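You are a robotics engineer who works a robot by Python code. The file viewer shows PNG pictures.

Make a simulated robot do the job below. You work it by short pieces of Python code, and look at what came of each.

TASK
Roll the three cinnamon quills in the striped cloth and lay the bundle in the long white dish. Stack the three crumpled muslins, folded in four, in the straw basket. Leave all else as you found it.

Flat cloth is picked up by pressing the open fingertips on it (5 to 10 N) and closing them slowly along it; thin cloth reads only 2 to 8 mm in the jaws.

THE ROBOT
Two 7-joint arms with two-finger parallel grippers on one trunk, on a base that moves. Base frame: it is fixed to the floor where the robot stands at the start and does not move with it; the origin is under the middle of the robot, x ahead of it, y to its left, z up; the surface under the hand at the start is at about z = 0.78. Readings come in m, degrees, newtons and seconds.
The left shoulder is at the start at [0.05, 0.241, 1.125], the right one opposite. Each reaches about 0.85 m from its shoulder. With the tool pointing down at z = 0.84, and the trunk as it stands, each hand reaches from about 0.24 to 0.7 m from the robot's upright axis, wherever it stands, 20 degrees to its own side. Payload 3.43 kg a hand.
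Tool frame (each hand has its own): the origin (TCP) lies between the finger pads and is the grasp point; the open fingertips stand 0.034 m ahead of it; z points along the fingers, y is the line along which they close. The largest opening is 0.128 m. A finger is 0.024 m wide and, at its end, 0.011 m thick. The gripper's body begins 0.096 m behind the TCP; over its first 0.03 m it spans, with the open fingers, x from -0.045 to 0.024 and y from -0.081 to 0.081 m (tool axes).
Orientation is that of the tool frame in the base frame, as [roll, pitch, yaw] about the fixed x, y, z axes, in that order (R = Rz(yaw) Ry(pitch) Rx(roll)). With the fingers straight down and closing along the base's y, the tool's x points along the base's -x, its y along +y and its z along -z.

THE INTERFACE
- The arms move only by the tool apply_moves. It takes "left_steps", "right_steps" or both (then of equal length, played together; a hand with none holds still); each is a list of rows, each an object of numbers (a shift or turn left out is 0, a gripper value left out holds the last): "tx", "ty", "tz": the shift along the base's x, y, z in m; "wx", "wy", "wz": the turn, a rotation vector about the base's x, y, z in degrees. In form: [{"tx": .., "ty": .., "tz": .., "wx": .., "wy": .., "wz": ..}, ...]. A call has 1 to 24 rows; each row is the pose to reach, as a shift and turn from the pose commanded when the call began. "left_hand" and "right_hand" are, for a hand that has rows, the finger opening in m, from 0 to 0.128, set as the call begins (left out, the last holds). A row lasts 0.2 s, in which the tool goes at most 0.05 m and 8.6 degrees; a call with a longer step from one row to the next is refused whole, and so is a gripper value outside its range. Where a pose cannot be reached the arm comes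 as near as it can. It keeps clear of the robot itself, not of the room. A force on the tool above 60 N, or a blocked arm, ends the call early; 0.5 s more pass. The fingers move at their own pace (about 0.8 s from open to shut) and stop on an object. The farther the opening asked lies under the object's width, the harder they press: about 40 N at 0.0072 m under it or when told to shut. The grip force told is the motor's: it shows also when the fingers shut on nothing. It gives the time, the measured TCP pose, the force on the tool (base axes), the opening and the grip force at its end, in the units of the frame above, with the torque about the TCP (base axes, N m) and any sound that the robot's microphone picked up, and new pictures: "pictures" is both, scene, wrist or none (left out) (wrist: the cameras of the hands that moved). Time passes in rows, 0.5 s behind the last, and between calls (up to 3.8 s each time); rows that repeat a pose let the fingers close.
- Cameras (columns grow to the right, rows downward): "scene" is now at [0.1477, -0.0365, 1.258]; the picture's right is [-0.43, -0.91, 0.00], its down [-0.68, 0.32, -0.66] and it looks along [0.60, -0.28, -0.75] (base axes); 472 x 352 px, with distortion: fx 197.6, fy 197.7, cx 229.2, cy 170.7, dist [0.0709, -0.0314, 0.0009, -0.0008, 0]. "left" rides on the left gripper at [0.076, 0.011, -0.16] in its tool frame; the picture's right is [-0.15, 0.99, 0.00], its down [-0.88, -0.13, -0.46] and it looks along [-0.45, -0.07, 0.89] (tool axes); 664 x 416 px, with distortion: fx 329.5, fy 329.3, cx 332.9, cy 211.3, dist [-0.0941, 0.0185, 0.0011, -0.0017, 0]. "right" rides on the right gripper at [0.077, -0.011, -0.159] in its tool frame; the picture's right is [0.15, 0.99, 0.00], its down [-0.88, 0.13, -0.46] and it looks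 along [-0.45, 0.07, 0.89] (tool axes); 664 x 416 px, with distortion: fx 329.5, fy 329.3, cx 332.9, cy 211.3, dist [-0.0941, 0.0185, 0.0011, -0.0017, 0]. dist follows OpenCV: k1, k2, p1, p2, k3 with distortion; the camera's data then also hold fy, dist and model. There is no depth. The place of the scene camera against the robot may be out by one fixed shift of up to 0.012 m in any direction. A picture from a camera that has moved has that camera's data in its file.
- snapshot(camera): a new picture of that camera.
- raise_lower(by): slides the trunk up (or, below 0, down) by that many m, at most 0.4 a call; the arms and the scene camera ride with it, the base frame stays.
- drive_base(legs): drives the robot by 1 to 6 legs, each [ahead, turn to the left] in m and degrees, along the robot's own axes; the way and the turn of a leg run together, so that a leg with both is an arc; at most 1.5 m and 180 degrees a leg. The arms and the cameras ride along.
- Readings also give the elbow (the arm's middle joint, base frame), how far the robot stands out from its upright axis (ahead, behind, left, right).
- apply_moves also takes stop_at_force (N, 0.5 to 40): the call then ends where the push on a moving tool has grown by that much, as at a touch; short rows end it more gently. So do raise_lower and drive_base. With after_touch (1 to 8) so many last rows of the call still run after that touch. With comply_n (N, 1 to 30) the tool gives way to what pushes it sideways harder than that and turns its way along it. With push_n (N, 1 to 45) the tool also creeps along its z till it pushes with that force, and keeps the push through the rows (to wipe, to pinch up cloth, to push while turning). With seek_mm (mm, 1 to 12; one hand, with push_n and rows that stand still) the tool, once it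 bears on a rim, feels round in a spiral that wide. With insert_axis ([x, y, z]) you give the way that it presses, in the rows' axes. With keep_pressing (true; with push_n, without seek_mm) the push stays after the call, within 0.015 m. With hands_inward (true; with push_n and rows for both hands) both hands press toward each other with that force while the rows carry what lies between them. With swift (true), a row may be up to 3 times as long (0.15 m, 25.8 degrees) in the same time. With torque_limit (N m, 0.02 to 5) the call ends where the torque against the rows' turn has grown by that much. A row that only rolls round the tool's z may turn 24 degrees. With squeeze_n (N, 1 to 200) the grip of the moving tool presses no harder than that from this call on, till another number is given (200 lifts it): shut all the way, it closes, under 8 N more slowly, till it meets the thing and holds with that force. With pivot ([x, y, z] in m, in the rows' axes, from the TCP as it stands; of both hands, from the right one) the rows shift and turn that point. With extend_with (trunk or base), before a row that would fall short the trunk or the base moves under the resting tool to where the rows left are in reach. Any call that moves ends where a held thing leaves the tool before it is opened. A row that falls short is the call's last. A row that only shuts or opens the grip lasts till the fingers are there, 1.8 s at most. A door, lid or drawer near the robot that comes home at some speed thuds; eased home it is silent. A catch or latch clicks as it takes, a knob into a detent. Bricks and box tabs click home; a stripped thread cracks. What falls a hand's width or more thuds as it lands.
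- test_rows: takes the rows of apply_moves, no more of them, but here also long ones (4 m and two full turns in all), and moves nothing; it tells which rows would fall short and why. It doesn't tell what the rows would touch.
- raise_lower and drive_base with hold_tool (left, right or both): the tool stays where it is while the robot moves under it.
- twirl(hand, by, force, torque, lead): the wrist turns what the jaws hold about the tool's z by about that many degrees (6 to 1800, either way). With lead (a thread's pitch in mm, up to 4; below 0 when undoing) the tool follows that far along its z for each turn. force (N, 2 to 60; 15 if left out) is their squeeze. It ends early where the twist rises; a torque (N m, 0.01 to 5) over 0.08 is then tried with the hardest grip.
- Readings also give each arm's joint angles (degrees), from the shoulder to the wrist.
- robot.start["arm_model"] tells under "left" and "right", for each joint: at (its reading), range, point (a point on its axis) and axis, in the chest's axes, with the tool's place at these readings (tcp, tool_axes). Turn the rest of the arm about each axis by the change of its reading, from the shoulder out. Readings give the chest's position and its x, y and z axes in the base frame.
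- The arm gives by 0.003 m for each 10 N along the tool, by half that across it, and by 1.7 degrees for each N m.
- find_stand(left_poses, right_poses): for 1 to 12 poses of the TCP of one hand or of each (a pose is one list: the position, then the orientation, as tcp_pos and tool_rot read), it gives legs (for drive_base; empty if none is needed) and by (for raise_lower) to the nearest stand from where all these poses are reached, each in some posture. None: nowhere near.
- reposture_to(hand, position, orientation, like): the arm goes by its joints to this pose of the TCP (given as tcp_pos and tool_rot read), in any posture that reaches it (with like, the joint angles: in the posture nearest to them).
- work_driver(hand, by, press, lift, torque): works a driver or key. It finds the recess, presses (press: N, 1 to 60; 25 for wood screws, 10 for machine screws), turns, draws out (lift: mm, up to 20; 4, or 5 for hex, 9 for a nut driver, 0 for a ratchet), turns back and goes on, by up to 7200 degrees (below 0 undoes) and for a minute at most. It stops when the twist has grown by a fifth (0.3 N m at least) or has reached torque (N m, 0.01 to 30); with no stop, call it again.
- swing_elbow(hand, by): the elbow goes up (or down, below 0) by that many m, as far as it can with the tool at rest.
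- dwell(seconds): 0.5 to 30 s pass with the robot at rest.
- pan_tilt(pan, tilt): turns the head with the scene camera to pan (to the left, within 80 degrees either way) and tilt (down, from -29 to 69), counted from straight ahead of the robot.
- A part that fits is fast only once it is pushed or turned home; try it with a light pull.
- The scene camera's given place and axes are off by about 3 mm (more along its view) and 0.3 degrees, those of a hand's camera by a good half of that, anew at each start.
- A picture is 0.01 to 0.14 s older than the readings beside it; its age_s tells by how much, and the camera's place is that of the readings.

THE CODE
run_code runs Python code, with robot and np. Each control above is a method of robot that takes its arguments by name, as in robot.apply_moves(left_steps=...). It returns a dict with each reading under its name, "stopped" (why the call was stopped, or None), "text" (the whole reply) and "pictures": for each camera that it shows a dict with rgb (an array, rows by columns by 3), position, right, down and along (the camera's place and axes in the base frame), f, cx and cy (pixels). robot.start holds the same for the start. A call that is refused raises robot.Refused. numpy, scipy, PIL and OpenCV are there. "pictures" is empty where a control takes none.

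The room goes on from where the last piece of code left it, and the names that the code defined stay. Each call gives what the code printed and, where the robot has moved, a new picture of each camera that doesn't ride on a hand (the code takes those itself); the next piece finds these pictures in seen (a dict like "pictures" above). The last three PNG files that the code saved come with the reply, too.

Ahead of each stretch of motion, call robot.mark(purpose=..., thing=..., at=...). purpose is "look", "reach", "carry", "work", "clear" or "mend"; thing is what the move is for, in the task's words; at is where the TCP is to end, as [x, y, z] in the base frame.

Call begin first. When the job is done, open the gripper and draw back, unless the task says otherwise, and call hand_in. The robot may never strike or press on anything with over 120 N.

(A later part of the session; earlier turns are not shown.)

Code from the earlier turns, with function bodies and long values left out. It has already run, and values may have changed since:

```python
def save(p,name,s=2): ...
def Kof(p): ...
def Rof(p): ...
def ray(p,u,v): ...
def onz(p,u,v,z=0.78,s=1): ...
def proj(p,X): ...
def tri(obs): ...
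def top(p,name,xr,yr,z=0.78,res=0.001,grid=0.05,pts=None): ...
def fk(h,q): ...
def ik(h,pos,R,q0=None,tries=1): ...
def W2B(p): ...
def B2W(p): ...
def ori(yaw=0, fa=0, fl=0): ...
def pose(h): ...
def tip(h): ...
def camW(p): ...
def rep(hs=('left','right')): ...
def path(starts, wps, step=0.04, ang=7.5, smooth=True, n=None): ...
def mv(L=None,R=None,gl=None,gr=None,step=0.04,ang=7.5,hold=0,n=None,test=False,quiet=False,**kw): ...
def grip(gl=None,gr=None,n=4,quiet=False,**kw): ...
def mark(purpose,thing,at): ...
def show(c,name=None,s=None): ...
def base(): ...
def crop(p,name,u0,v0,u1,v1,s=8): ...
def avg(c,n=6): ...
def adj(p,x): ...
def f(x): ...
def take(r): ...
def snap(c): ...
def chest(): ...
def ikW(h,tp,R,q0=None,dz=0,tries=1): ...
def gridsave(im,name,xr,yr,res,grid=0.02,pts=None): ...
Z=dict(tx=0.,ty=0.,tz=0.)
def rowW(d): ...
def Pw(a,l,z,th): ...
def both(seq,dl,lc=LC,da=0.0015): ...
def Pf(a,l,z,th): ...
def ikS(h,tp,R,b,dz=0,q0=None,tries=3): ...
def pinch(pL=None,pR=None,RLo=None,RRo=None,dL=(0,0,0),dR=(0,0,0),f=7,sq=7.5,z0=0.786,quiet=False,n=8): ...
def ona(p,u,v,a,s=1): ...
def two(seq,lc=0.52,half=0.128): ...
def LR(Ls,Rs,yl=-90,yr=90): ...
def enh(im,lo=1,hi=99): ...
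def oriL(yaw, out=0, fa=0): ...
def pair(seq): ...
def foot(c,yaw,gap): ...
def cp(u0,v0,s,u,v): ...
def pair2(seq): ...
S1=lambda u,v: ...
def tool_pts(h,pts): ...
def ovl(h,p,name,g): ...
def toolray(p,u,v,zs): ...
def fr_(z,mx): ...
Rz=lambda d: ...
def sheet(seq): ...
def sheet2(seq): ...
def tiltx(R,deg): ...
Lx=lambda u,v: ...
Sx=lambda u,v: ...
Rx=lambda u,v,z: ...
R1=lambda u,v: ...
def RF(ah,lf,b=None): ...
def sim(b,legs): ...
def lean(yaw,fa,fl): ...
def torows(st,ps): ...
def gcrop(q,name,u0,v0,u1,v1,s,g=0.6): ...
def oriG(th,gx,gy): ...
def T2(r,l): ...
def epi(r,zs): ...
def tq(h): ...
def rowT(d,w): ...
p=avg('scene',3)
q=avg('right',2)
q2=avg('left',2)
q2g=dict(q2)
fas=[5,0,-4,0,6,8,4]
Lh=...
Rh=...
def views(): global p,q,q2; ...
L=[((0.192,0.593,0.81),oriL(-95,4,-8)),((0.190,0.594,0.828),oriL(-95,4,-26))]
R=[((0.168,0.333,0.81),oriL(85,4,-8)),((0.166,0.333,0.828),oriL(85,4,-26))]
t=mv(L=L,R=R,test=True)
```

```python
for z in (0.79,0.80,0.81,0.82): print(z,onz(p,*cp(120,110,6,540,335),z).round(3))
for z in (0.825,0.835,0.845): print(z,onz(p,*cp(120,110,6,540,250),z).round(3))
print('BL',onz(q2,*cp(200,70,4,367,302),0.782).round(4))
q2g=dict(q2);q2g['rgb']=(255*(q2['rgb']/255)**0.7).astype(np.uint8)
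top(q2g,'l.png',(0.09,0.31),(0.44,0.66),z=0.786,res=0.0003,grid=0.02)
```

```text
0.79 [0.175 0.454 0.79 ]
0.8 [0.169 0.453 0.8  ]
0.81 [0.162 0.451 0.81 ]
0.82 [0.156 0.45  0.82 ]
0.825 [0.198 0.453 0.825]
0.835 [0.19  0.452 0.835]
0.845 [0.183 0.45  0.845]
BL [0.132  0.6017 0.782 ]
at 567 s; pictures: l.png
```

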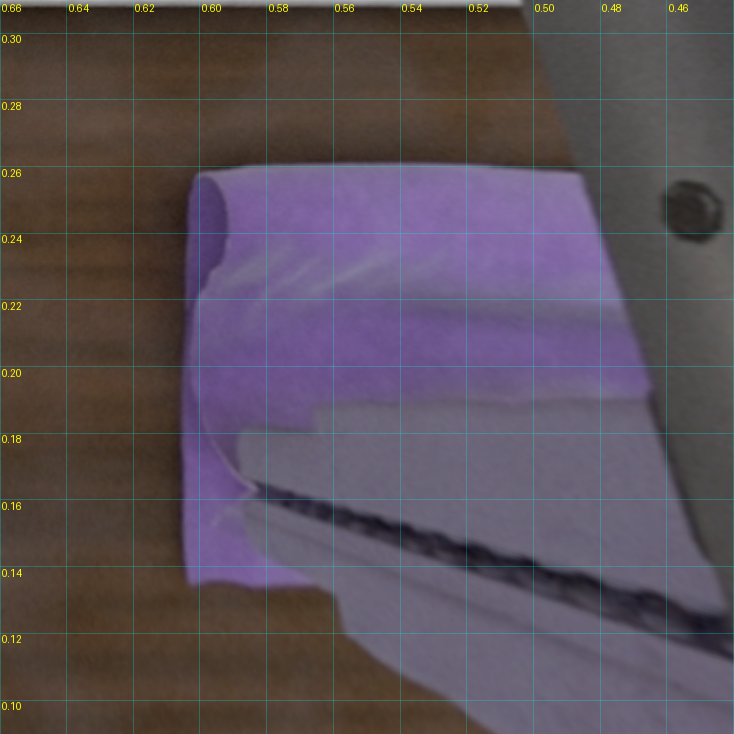

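```python
L=[((0.188,0.593,0.808),oriL(-95,4,-26)),((0.187,0.592,0.792),oriL(-95,4,-18))]
R=[((0.164,0.333,0.808),oriL(85,4,-26)),((0.163,0.334,0.792),oriL(85,4,-18))]
mv(L=L,R=R,step=0.01,ang=6)
views()
```

```text
t 568.0 stopped: None
left tcp [0.1981 0.595  0.8247] tip [0.1874 0.5926 0.7925] z [-0.31 -0.07 -0.95] y [ 0.95 -0.08 -0.31] F [0.5 1.6 0.8] gap 0.0021 gf 20.1 q [84.6, 34.3, -97.0, 77.1, 102.8, -90.5, -54.2]
right tcp [0.1739 0.3315 0.8241] tip [0.1633 0.334  0.7919] z [-0.31  0.07 -0.95] y [-0.94  0.09  0.32] F [0.5 0.4 1.6] gap 0.0021 gf 20.6 q [88.5, 19.8, -103.6, 80.3, 109.3, -81.0, -25.5]
  > left joints allow a turn about the tool's z of: [110.0, -230.0]
  > right joints allow a turn about the tool's z of: [220.0, -150.0]
at 568 s; pictures: scene, s.png, r.png, l.png
```

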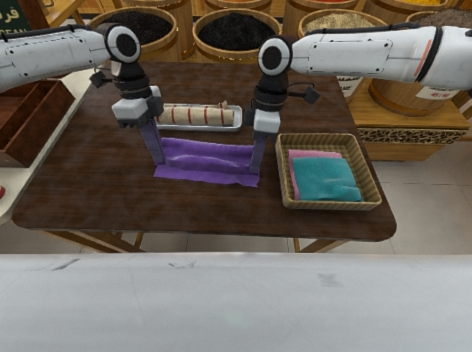

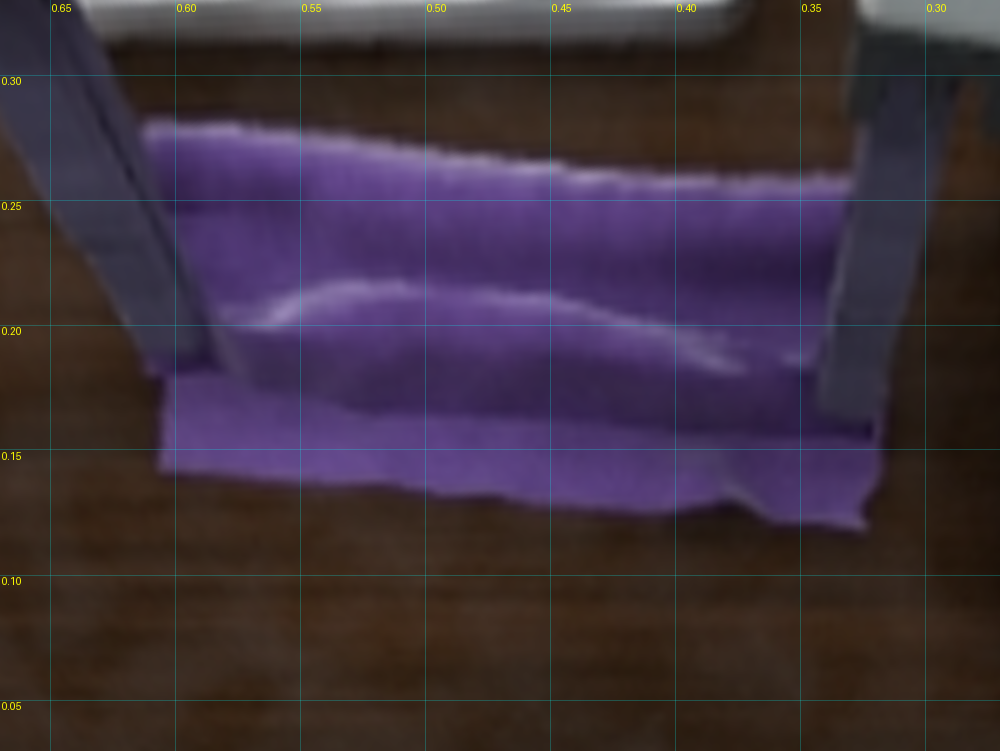

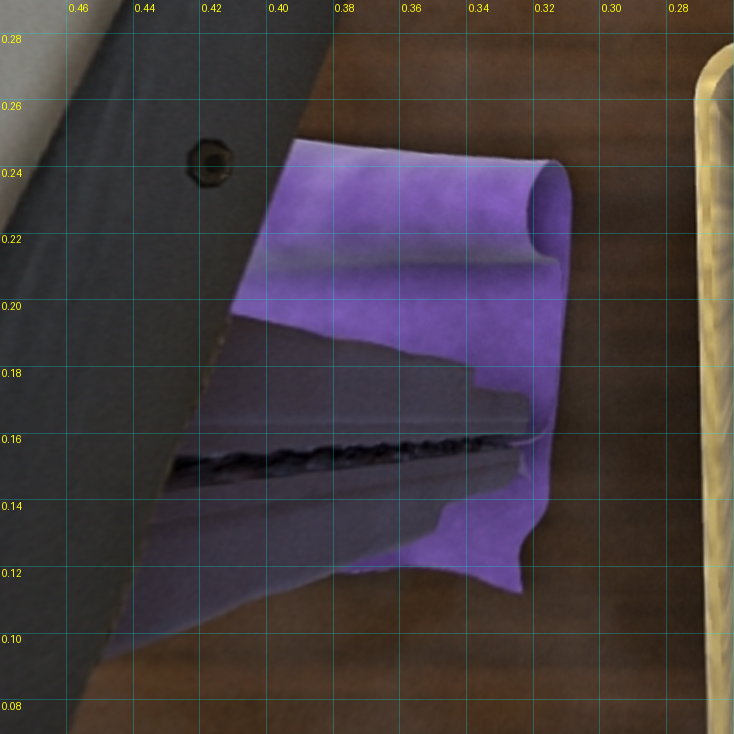

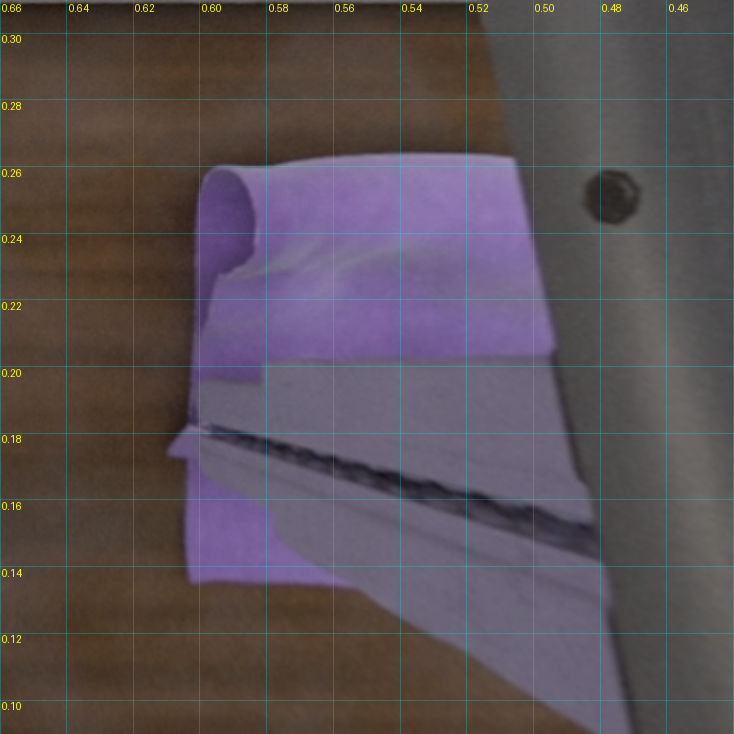

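```python
mark('clear','purple muslin',(0.142,0.334,0.80))
mv(L=[((0.187,0.592,0.787),oriL(-95,2,-6)),((0.187,0.592,0.784),oriL(-95,2,0))],R=[((0.163,0.334,0.787),oriL(85,2,-6)),((0.163,0.334,0.784),oriL(85,2,0))],step=0.01,ang=7,quiet=True)
take(robot.apply_moves(push_n=4,keep_pressing=True,left_steps=[Z]*3,right_steps=[Z]*3));rep()
fr=[0.3,0.8,1,1]
take(robot.apply_moves(push_n=4,left_hand=0.041,right_hand=0.041,left_steps=[rowW([-0.019*k,0.0016*k,0]) for k in fr],right_steps=[rowW([-0.019*k,0.0016*k,0]) for k in fr]));rep()
views()
```

```text
t 570.1 stopped: None
left tcp [0.1871 0.593  0.8168] tip [0.187  0.5918 0.7828] z [-0.   -0.03 -1.  ] y [ 1.   -0.09  0.  ] F [-0.4  2.   5. ] gap 0.0021 gf 20.3 q [88.0, 43.8, -101.7, 101.0, 87.3, -76.0, -39.3]
right tcp [0.1631 0.3328 0.8163] tip [0.1631 0.3338 0.7823] z [ 0.    0.03 -1.  ] y [-1.    0.09 -0.  ] F [ 1.1 -0.2  3.1] gap 0.0022 gf 20.8 q [94.1, 22.7, -109.3, 100.8, 90.6, -70.2, -5.5]
  > left joints allow a turn about the tool's z of: [130.0, -210.0]
  > right joints allow a turn about the tool's z of: [170.0, -160.0]
t 571.4 stopped: None
left tcp [0.1686 0.5943 0.8162] tip [0.1685 0.5931 0.7822] z [-0.   -0.03 -1.  ] y [ 1.   -0.09  0.  ] F [1.4 2.8 2.8] gap 0.0413 gf 0.2 q [87.9, 46.1, -101.9, 105.8, 86.0, -75.9, -36.8]
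right tcp [0.1444 0.3348 0.8162] tip [0.1446 0.3359 0.7822] z [ 0.01  0.03 -1.  ] y [-1.    0.09 -0.  ] F [2.3 0.1 4.6] gap 0.0409 gf 0.1 q [94.2, 23.1, -109.4, 104.9, 89.0, -70.0, -1.4]
  > left joints allow a turn about the tool's z of: [130.0, -210.0]
  > right joints allow a turn about the tool's z of: [170.0, -170.0]
at 571 s; pictures: scene, s.png, r.png, l.png
```

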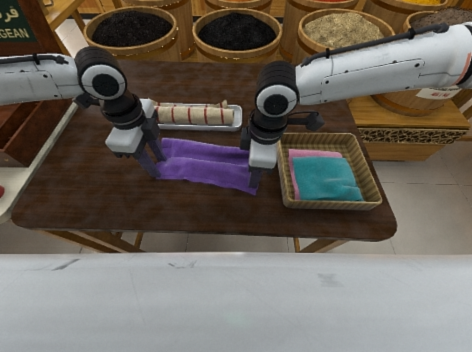

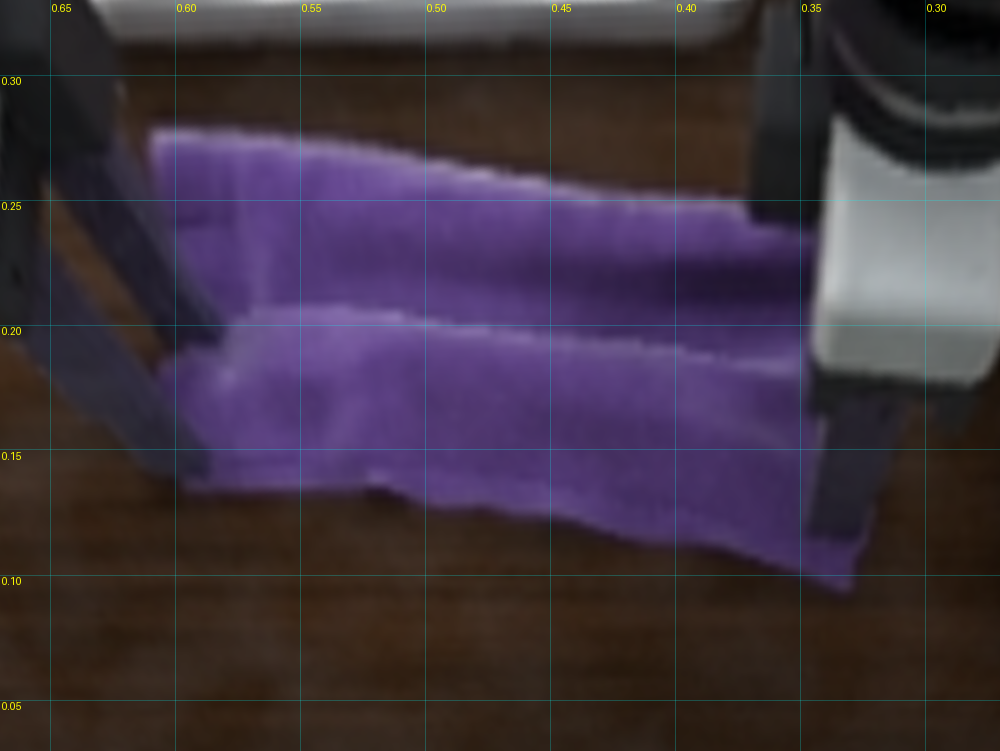

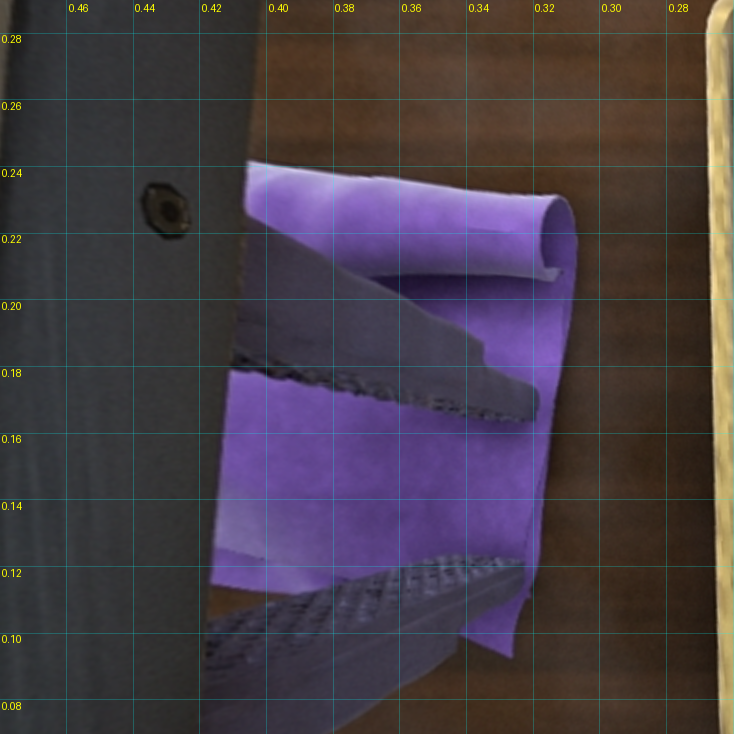

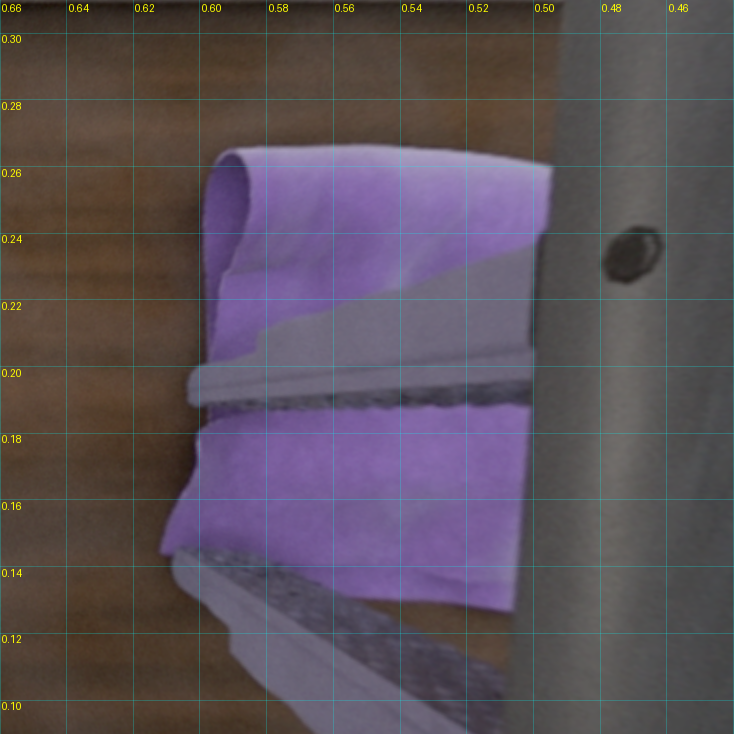

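```python
wL=[((0.1685,0.593,0.80),oriL(-95,2,0)),((0.15,0.585,0.86),oriL(-70,3,0)),((0.12,0.58,0.90),oriL(-10,5,0))]
wR=[((0.1446,0.336,0.80),oriL(85,2,0)),((0.17,0.338,0.85),oriL(110,3,0)),((0.205,0.342,0.86),oriL(174,3,0))]
t=mv(L=wL,R=wR,test=True,ang=8)
if 'every row' in t['text']:
    mark('reach','purple muslin',(0.22,0.342,0.782))
    mv(L=wL,R=wR,step=0.025,ang=8)
p=avg('scene',3);q=avg('right',2);q2=avg('left',2)
top(p,'s.png',(0.03,0.33),(0.27,0.67),res=0.0004)
top(q,'r.png',(0.07,0.29),(0.26,0.48),z=0.783,res=0.0003,grid=0.02)
save(q2,'l.png',1)
```

```text
13 rows every row is in reach
t 574.4 stopped: None
left tcp [0.1173 0.5806 0.9333] tip [0.1202 0.5802 0.8994] z [ 0.09 -0.01 -1.  ] y [0.18 0.98 0.  ] F [ 0.3  0.3 -0.8] gap 0.0411 gf 0.0 q [101.6, 51.0, -95.4, 123.4, 93.7, -86.6, 60.0]
right tcp [0.2059 0.342  0.8925] tip [0.2042 0.3422 0.8585] z [-0.05  0.   -1.  ] y [-0.1  -0.99 -0.  ] F [ 0.1 -0.3  0.1] gap 0.0413 gf 0.0 q [96.4, 19.2, -99.0, 87.5, 99.1, -84.1, -105.1]
  > left joints allow a turn about the tool's z of: [230.0, -110.0]
  > right joints allow a turn about the tool's z of: [300.0, -60.0]
at 574 s; pictures: scene, s.png, r.png, l.png
```

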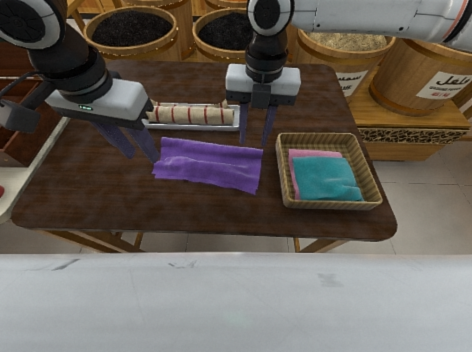

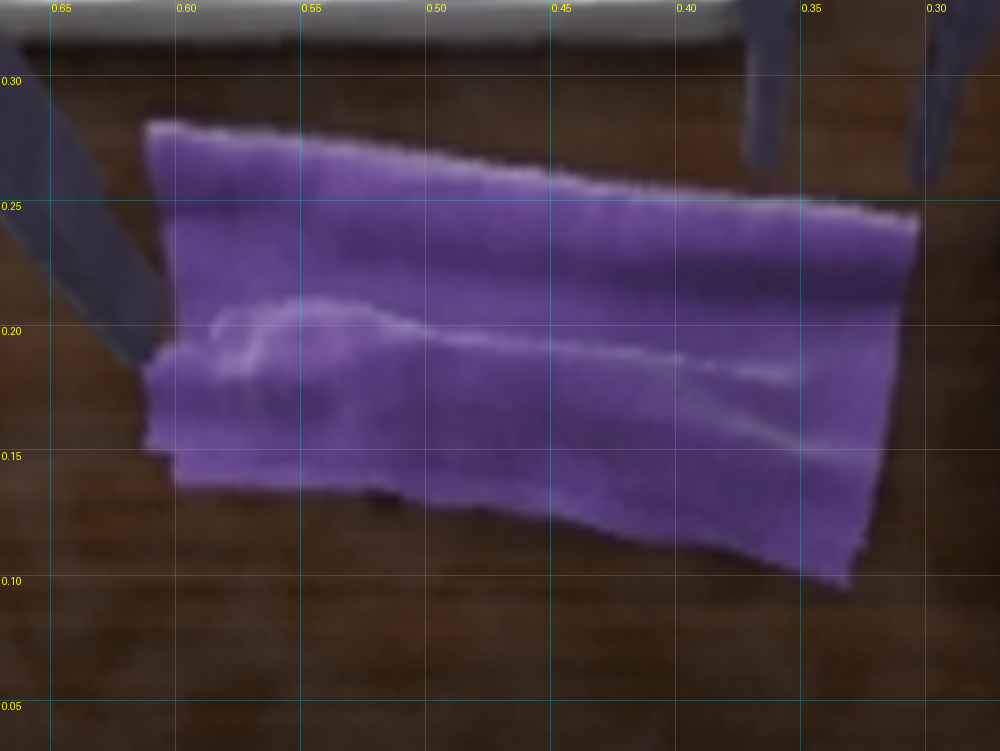

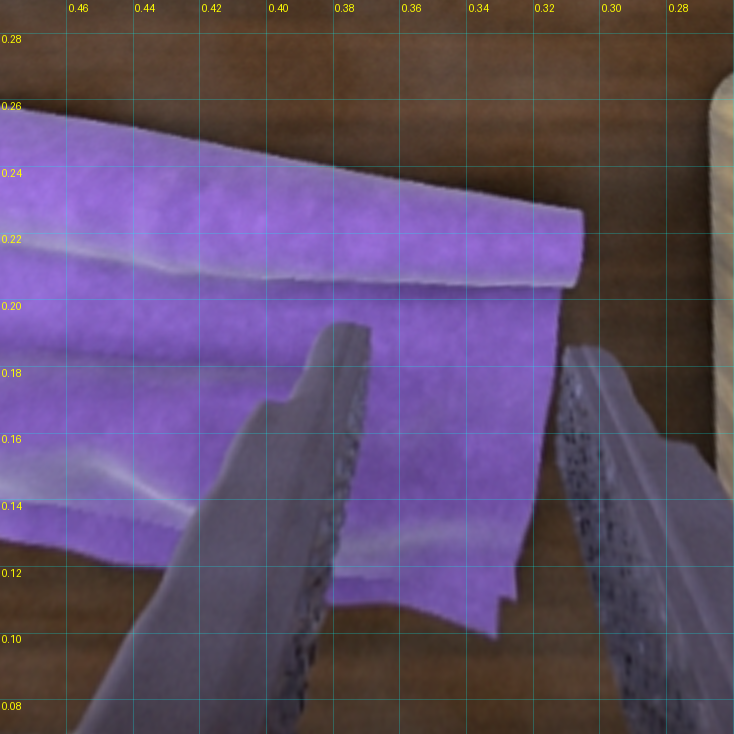

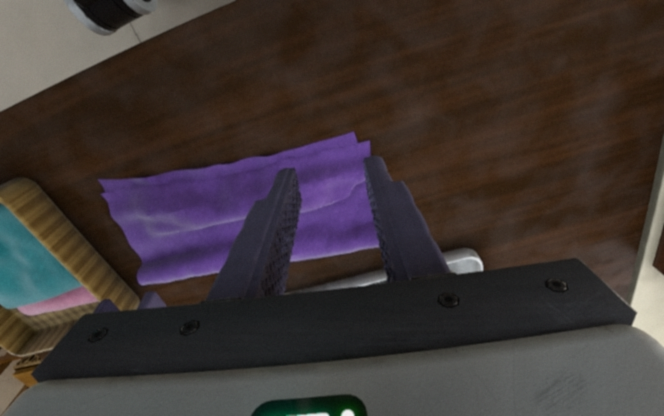

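```python
RRf=oriL(170.5,3,0)
wR=[((0.200,0.342,0.825),RRf),((0.207,0.341,0.803),RRf),((0.222,0.338,0.790),RRf),((0.231,0.3365,0.7855),RRf)]
mv(R=wR,gr=0.034,step=0.012)
q=avg('right',3);p=avg('scene',3)
top(q,'r.png',(0.12,0.30),(0.26,0.44),z=0.783,res=0.00025,grid=0.02,pts=foot(tip('right'),170.5,0.034))
gcrop(p,'s.png',200,120,300,210,8,0.8)
```

```text
t 576.7 stopped: None
right tcp [0.2331 0.3357 0.8195] tip [0.2312 0.3359 0.7856] z [-0.06  0.01 -1.  ] y [-0.16 -0.99  0.  ] F [-0.7 -0.2  0.9] gap 0.0331 gf 0.0 q [89.8, 16.8, -103.1, 78.6, 95.7, -78.2, -107.7]
  > right joints allow a turn about the tool's z of: [280.0, -60.0]
at 577 s; pictures: scene, r.png, s.png
```

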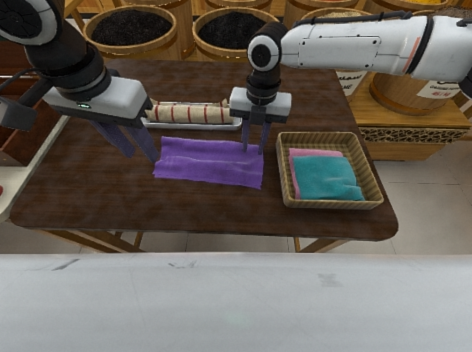

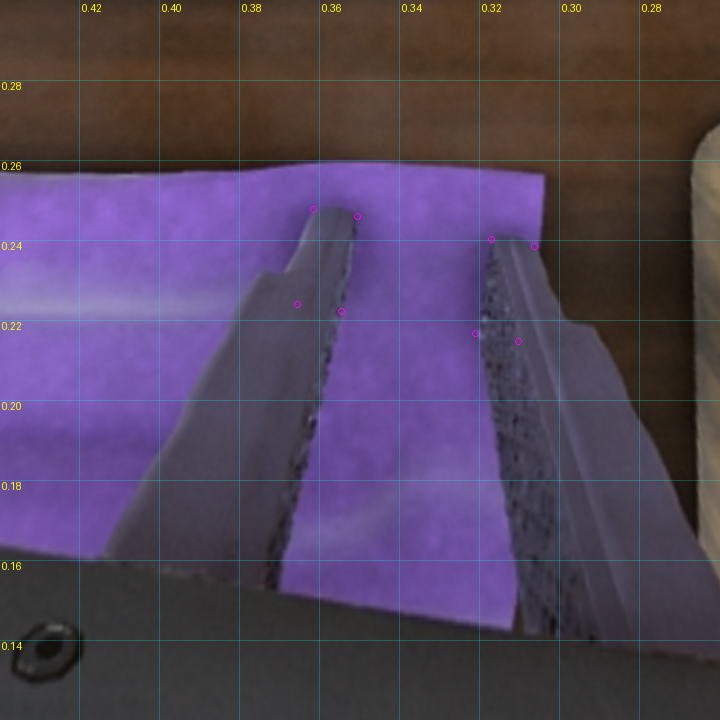

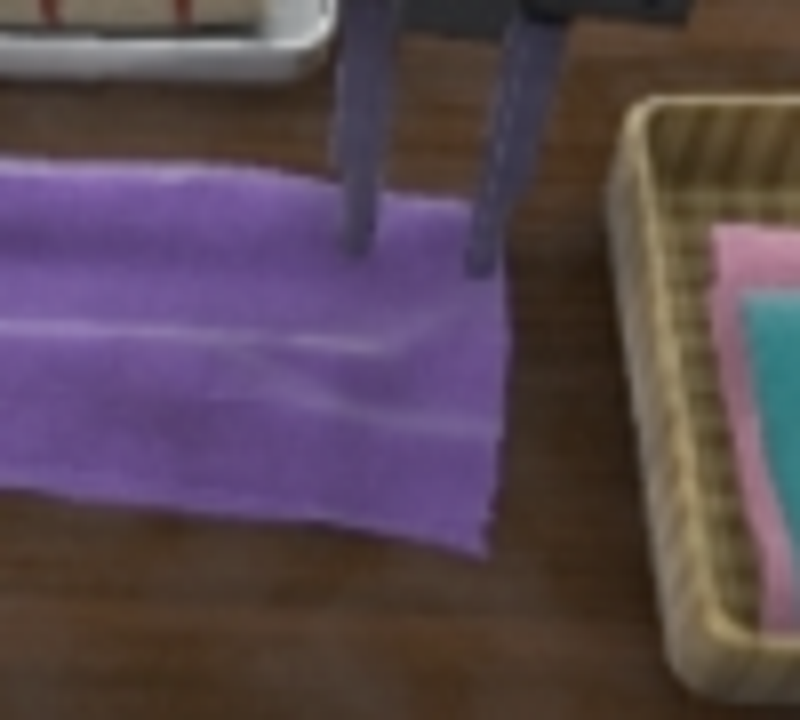

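```python
print(onz(p,*cp(200,120,8,487,555),0.782).round(3),onz(p,*cp(200,120,8,493,520),0.783).round(3))
RRf=oriL(175,3,0)
mv(R=[((0.234,0.336,0.790),oriL(172,3,0)),((0.241,0.336,0.790),RRf),((0.241,0.336,0.7845),RRf)],step=0.008,quiet=True)
take(robot.apply_moves(push_n=8,keep_pressing=True,right_steps=[Z]*4));rep(['right']);print(tq('right'))
q=avg('right',2)
top(q,'r0.png',(0.12,0.30),(0.26,0.44),z=0.783,res=0.00025,grid=0.02,pts=foot(tip('right'),175,0.034))
```

```text
[0.108 0.316 0.782] [0.12  0.314 0.783]
t 578.7 stopped: None
right tcp [0.2427 0.3362 0.8161] tip [0.2411 0.3363 0.7821] z [-0.05  0.   -1.  ] y [-0.1 -1.   0. ] F [-0.4 -1.2  8.5] gap 0.0331 gf 0.2 q [89.1, 15.7, -102.9, 75.9, 94.9, -78.3, -113.1]
  > right joints allow a turn about the tool's z of: [290.0, -50.0]
[-0.163  0.138 -0.01 ]
at 579 s; pictures: scene, r0.png
```

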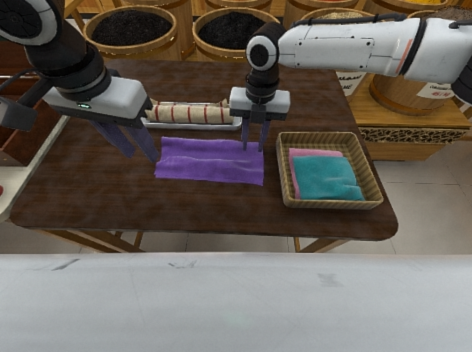

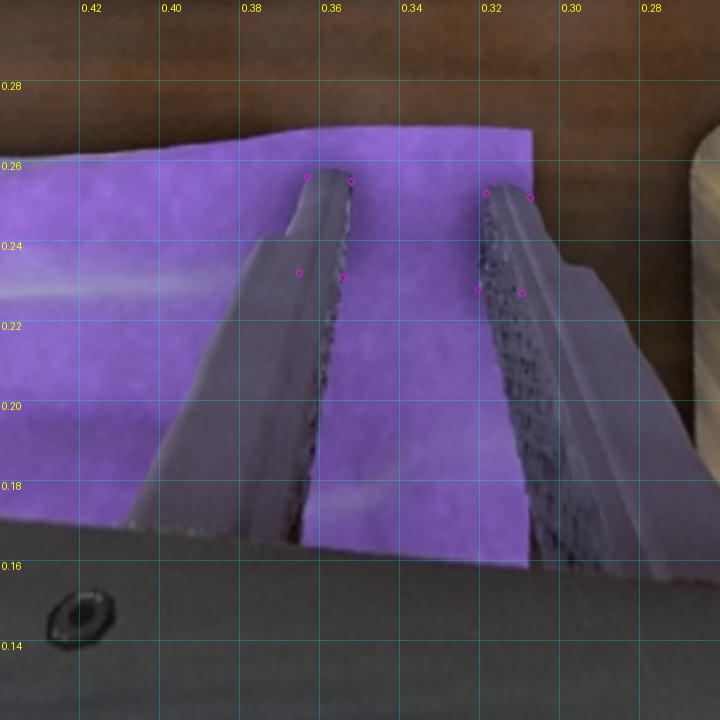

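```python
take(robot.apply_moves(push_n=8,squeeze_n=7.5,right_hand=0.0,right_steps=[Z]*12));rep(['right'])
grip(gr=0.0,n=1,squeeze_n=20)
q=avg('right',2);p=avg('scene',4)
top(q,'r.png',(0.12,0.30),(0.26,0.44),z=0.783,res=0.00025,grid=0.02)
top(p,'s.png',(0.05,0.30),(0.27,0.52),res=0.0003,grid=0.02)
```

```text
t 583.1 stopped: None
right tcp [0.2426 0.3362 0.8163] tip [0.2411 0.3363 0.7823] z [-0.05  0.   -1.  ] y [-0.09 -1.    0.  ] F [-0.3 -0.6  8.1] gap 0.0099 gf 9.5 q [89.0, 15.9, -102.7, 76.2, 94.7, -78.2, -113.3]
  > right joints allow a turn about the tool's z of: [290.0, -50.0]
t 584.2 stopped: None
right tcp [0.2426 0.3365 0.8163] tip [0.241  0.3366 0.7823] z [-0.05  0.   -1.  ] y [-0.09 -1.    0.  ] F [ 0.3 -1.4  6.8] gap 0.0022 gf 19.1 q [89.0, 15.8, -102.6, 76.1, 94.6, -78.3, -113.3]
  > right joints allow a turn about the tool's z of: [290.0, -50.0]
at 584 s; pictures: scene, r.png, s.png
```

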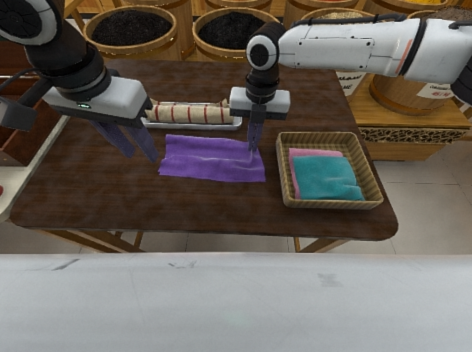

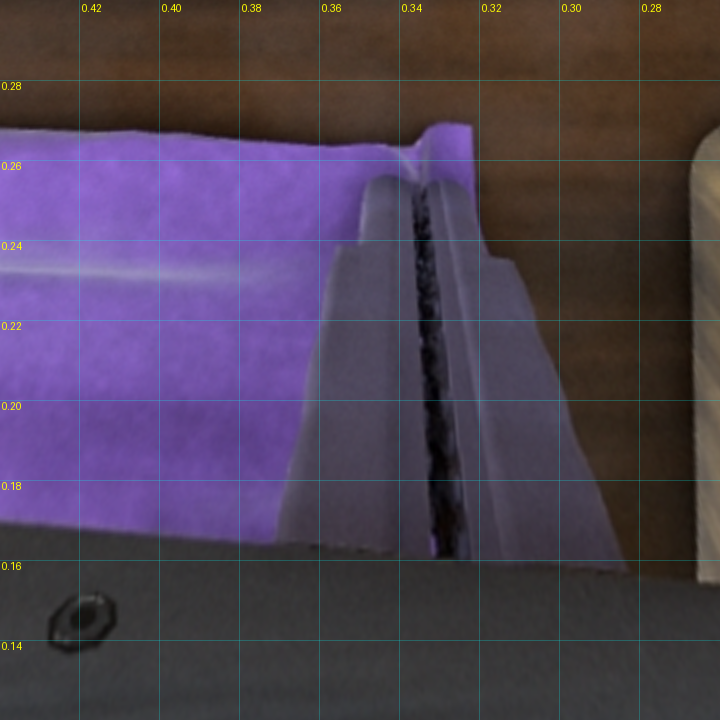

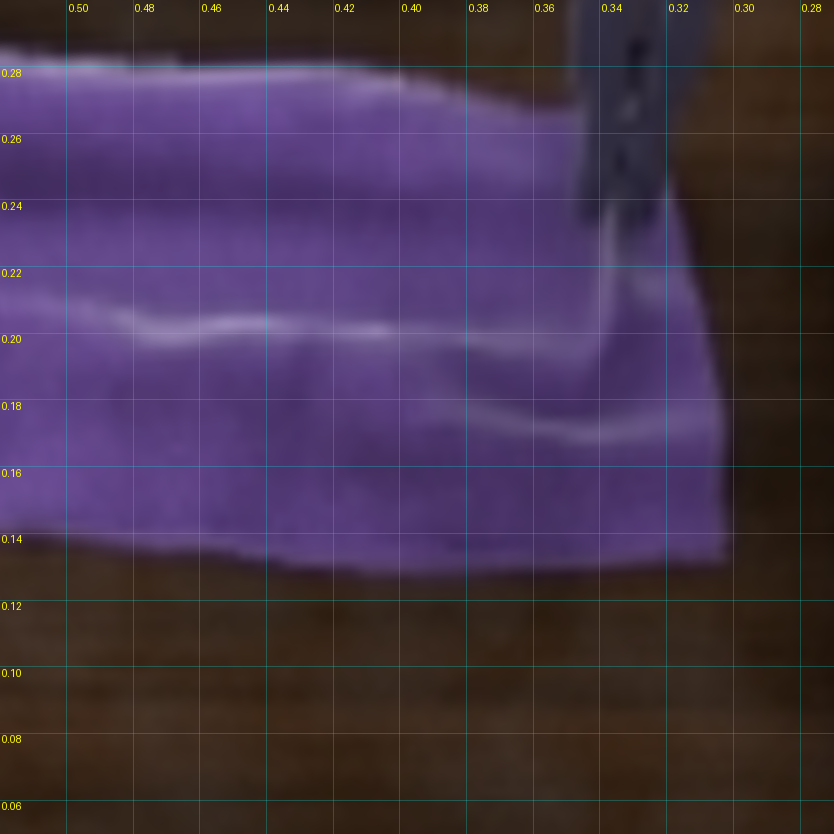

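```python
q2=avg('left',3)
top(q,'r.png',(0.10,0.30),(0.16,0.36),z=0.83,res=0.0003,grid=0.02)
top(p,'s.png',(0.02,0.30),(0.02,0.34),z=0.83,res=0.0004,grid=0.02)
q2g=dict(q2);q2g['rgb']=(255*(q2['rgb']/255)**0.7).astype(np.uint8)
top(q2g,'l.png',(0.05,0.30),(0.2,0.45),z=0.783,res=0.0003,grid=0.02)
```

```text
at 584 s; pictures: r.png, s.png, l.png
```

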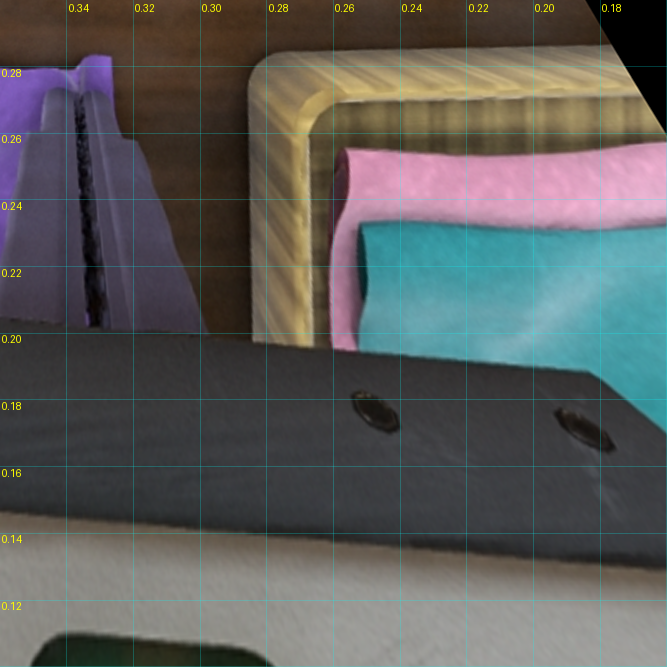

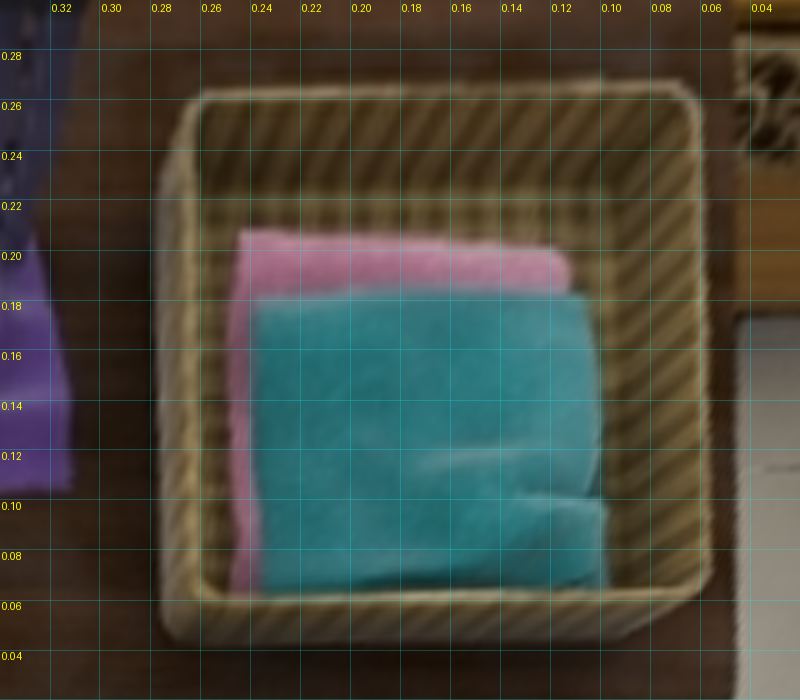

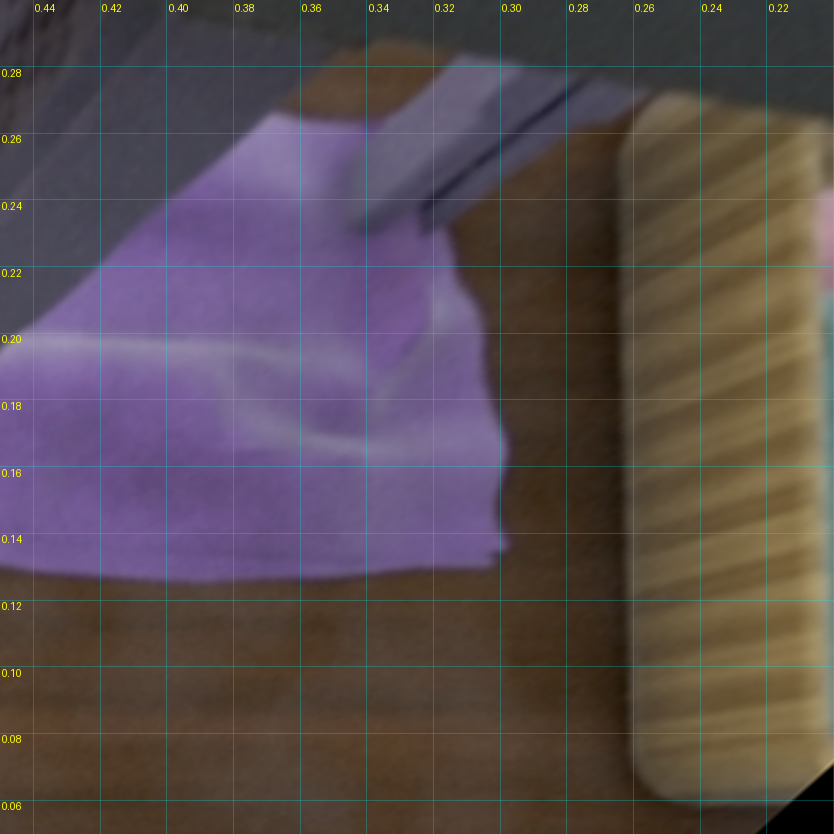

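```python
wR=[((0.243,0.340,0.792),oriL(177,8,0)),((0.246,0.348,0.803),oriL(180,14,0)),((0.246,0.348,0.803),oriL(180,14,0))]
RLh=oriL(3,5,0)
wL=[((0.125,0.50,0.885),oriL(-5,5,0)),((0.135,0.41,0.862),oriL(0,5,0)),((0.148,0.33,0.835),RLh)]
t=mv(L=wL,R=wR,test=True)
if 'every row' in t['text']:
    mark('reach','purple muslin',(0.15,0.325,0.782))
    mv(L=wL,R=wR,gl=0.04,step=0.03)
    q2=avg('left',3);q2g=dict(q2);q2g['rgb']=(255*(q2['rgb']/255)**0.7).astype(np.uint8)
    top(q2g,'l.png',(0.08,0.26),(0.24,0.42),z=0.782,res=0.00022,grid=0.02,pts=foot(tip('left'),3,0.04))
    p=avg('scene',2);gcrop(p,'s.png',180,90,330,220,6,0.8)
```

```text
8 rows every row is in reach
t 586.7 stopped: None
left tcp [0.1452 0.3295 0.8691] tip [0.1481 0.3297 0.8352] z [ 0.09  0.01 -1.  ] y [-0.05  1.    0.  ] F [1.5 2.5 0.6] gap 0.0411 gf 0.0 q [94.1, 1.7, -98.6, 90.8, 89.1, -81.6, 90.1]
right tcp [0.2536 0.3477 0.8321] tip [0.2453 0.3478 0.7991] z [-0.24  0.   -0.97] y [-0. -1. -0.] F [ 0.7 -0.4 -0.4] gap 0.0021 gf 18.2 q [86.9, 6.9, -98.8, 54.4, 103.7, -90.0, -131.1]
  > left joints allow a turn about the tool's z of: [260.0, -80.0]
  > right joints allow a turn about the tool's z of: [310.0, -40.0]
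at 587 s; pictures: scene, l.png, s.png
```

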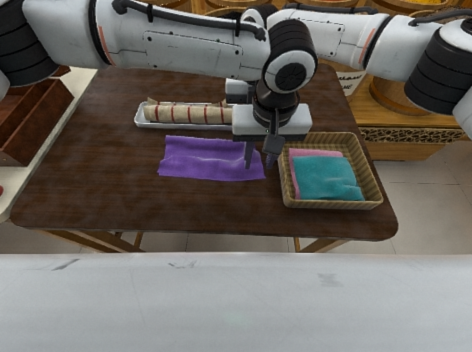

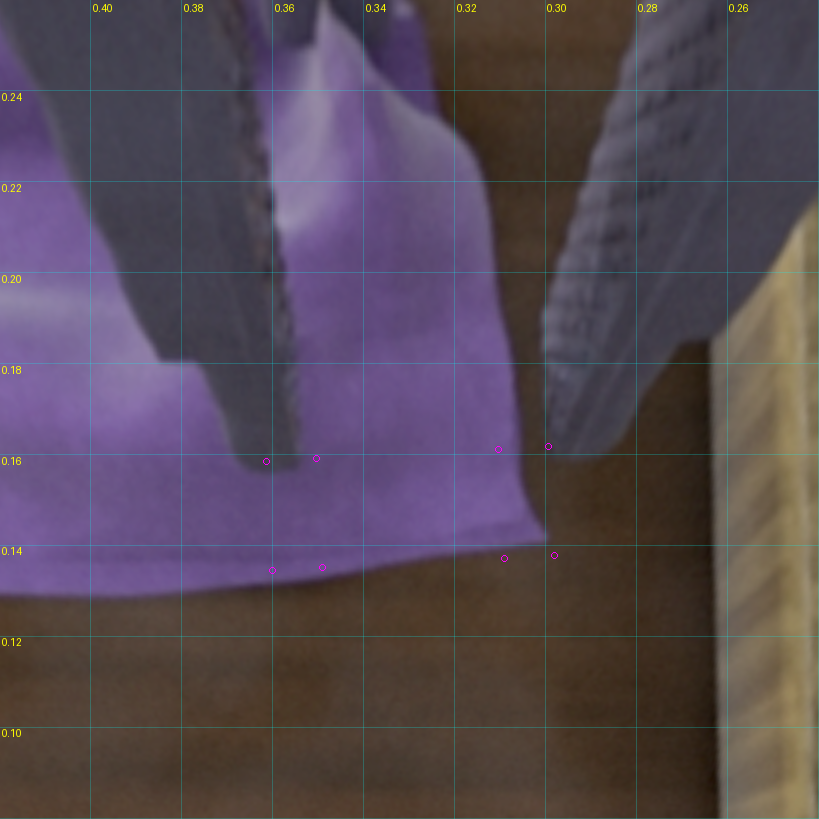

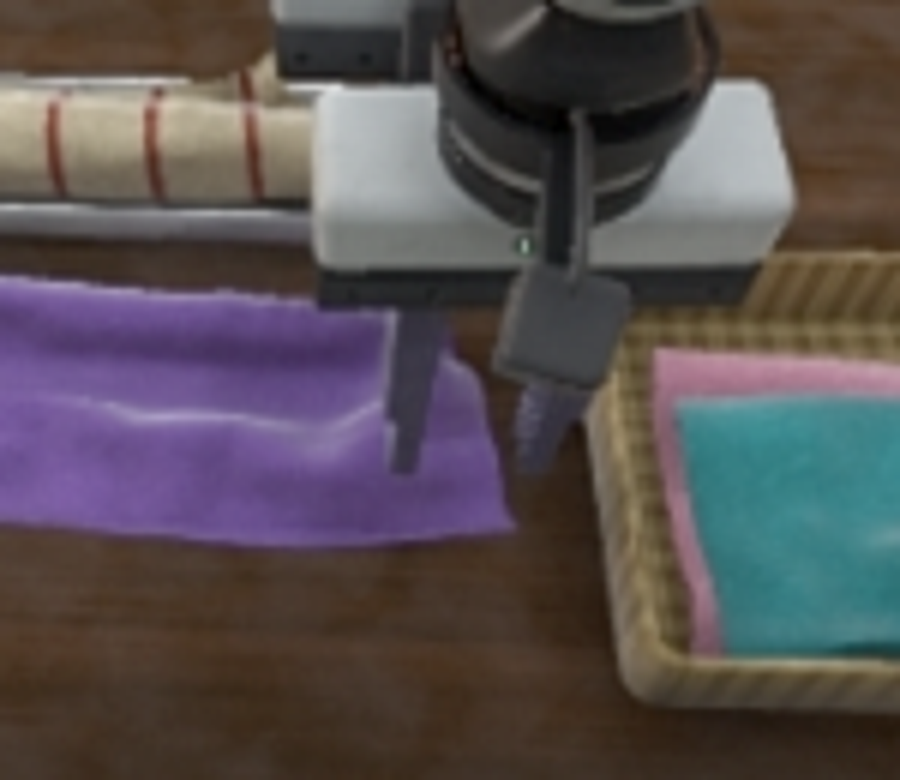

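```python
RLh=tiltx(oriL(4,5,0),2.0)
mv(L=[((0.155,0.3235,0.805),RLh),((0.1555,0.3215,0.786),RLh)],gl=0.047,step=0.015,stop_at_force=10)
take(robot.apply_moves(push_n=8,keep_pressing=True,left_steps=[Z]*4));rep(['left']);print(tq('left'))
q2=avg('left',3);q2g=dict(q2);q2g['rgb']=(255*(q2['rgb']/255)**0.7).astype(np.uint8)
top(q2g,'l.png',(0.08,0.26),(0.24,0.42),z=0.782,res=0.00022,grid=0.02,pts=foot(tip('left'),4,0.047))
```

```text
t 589.2 stopped: None
left tcp [0.1528 0.3205 0.8188] tip [0.1557 0.3216 0.7849] z [ 0.08  0.03 -1.  ] y [-0.08  1.    0.03] F [-0.7  2.7 -1.2] gap 0.0471 gf 0.1 q [88.9, -2.1, -102.3, 84.6, 85.1, -79.1, 90.1]
  > left joints allow a turn about the tool's z of: [260.0, -80.0]
t 590.1 stopped: None
left tcp [0.153  0.3205 0.8159] tip [0.1559 0.3216 0.782 ] z [ 0.08  0.03 -1.  ] y [-0.08  1.    0.03] F [-0.8  4.1 10.3] gap 0.0473 gf 0.4 q [88.5, -2.4, -102.5, 84.1, 84.8, -79.1, 90.0]
  > left joints allow a turn about the tool's z of: [260.0, -80.0]
[-0.105  0.059  0.14 ]
at 590 s; pictures: scene, l.png
```

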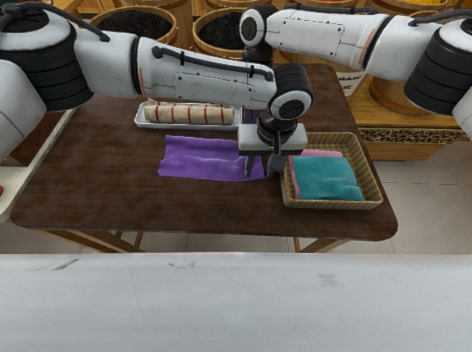

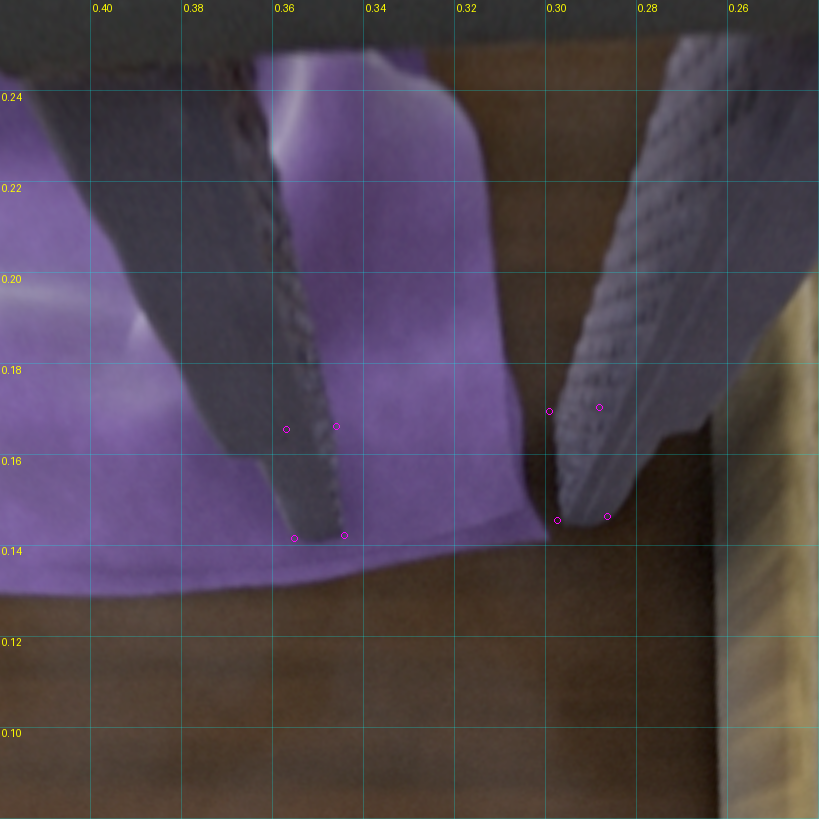

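```python
fr=[0,.15,.3,.45,.6,.75,.88,1,1,1,1,1]
take(robot.apply_moves(push_n=8,squeeze_n=7.5,left_hand=0.0,left_steps=[rowW([-0.0013*k,0.019*k,0]) for k in fr]));rep(['left'])
grip(gl=0.0,n=1,squeeze_n=20)
q2=avg('left',2);gcrop(q2,'l.png',230,60,450,260,4,0.7)
```

```text
t 595.5 stopped: None
left tcp [0.1518 0.3381 0.8164] tip [0.1545 0.339  0.7825] z [ 0.08  0.03 -1.  ] y [-0.08  1.    0.02] F [ 0.5 -1.   8.1] gap 0.0126 gf 7.4 q [88.6, 1.3, -102.3, 88.1, 84.1, -78.8, 90.4]
  > left joints allow a turn about the tool's z of: [260.0, -80.0]
t 596.1 stopped: None
left tcp [0.1514 0.3381 0.8164] tip [0.1545 0.3392 0.7826] z [ 0.09  0.03 -1.  ] y [-0.08  1.    0.03] F [0.9 0.4 7.4] gap 0.0118 gf 17.6 q [88.8, 1.1, -102.5, 88.4, 83.7, -78.9, 91.0]
  > left joints allow a turn about the tool's z of: [260.0, -80.0]
at 596 s; pictures: scene, l.png
```

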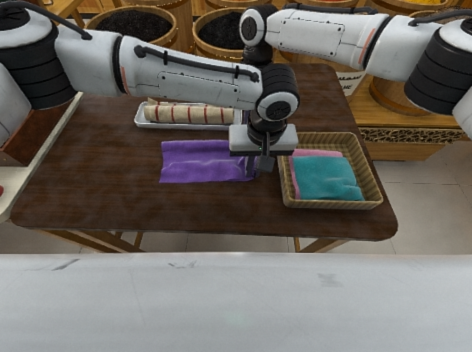

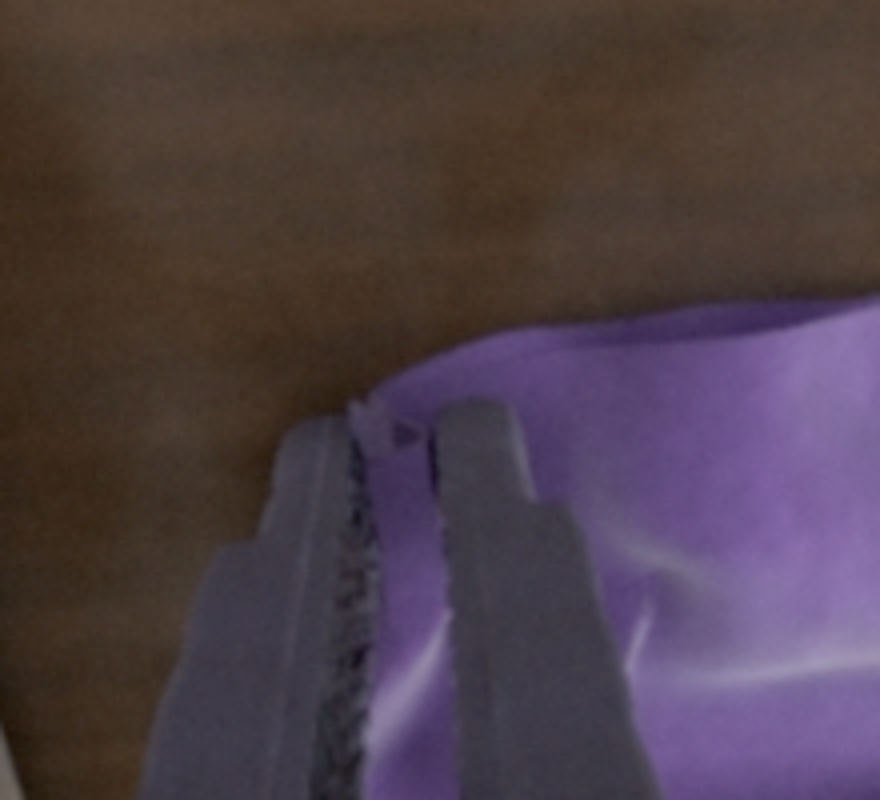

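```python
grip(gl=0.0,n=3,squeeze_n=30)
q2=avg('left',4);gcrop(q2,'l.png',290,125,380,215,10,0.6)
q=avg('right',3);gcrop(q,'r.png',230,60,450,260,4,1.0)
```

```text
t 597.0 stopped: None
left tcp [0.1519 0.3381 0.8164] tip [0.1547 0.3392 0.7825] z [ 0.08  0.03 -1.  ] y [-0.08  1.    0.03] F [1.2 1.  8.3] gap 0.0106 gf 32.4 q [88.6, 1.1, -102.4, 88.0, 84.0, -79.1, 90.6]
  > left joints allow a turn about the tool's z of: [260.0, -80.0]
at 597 s; pictures: scene, l.png, r.png
```

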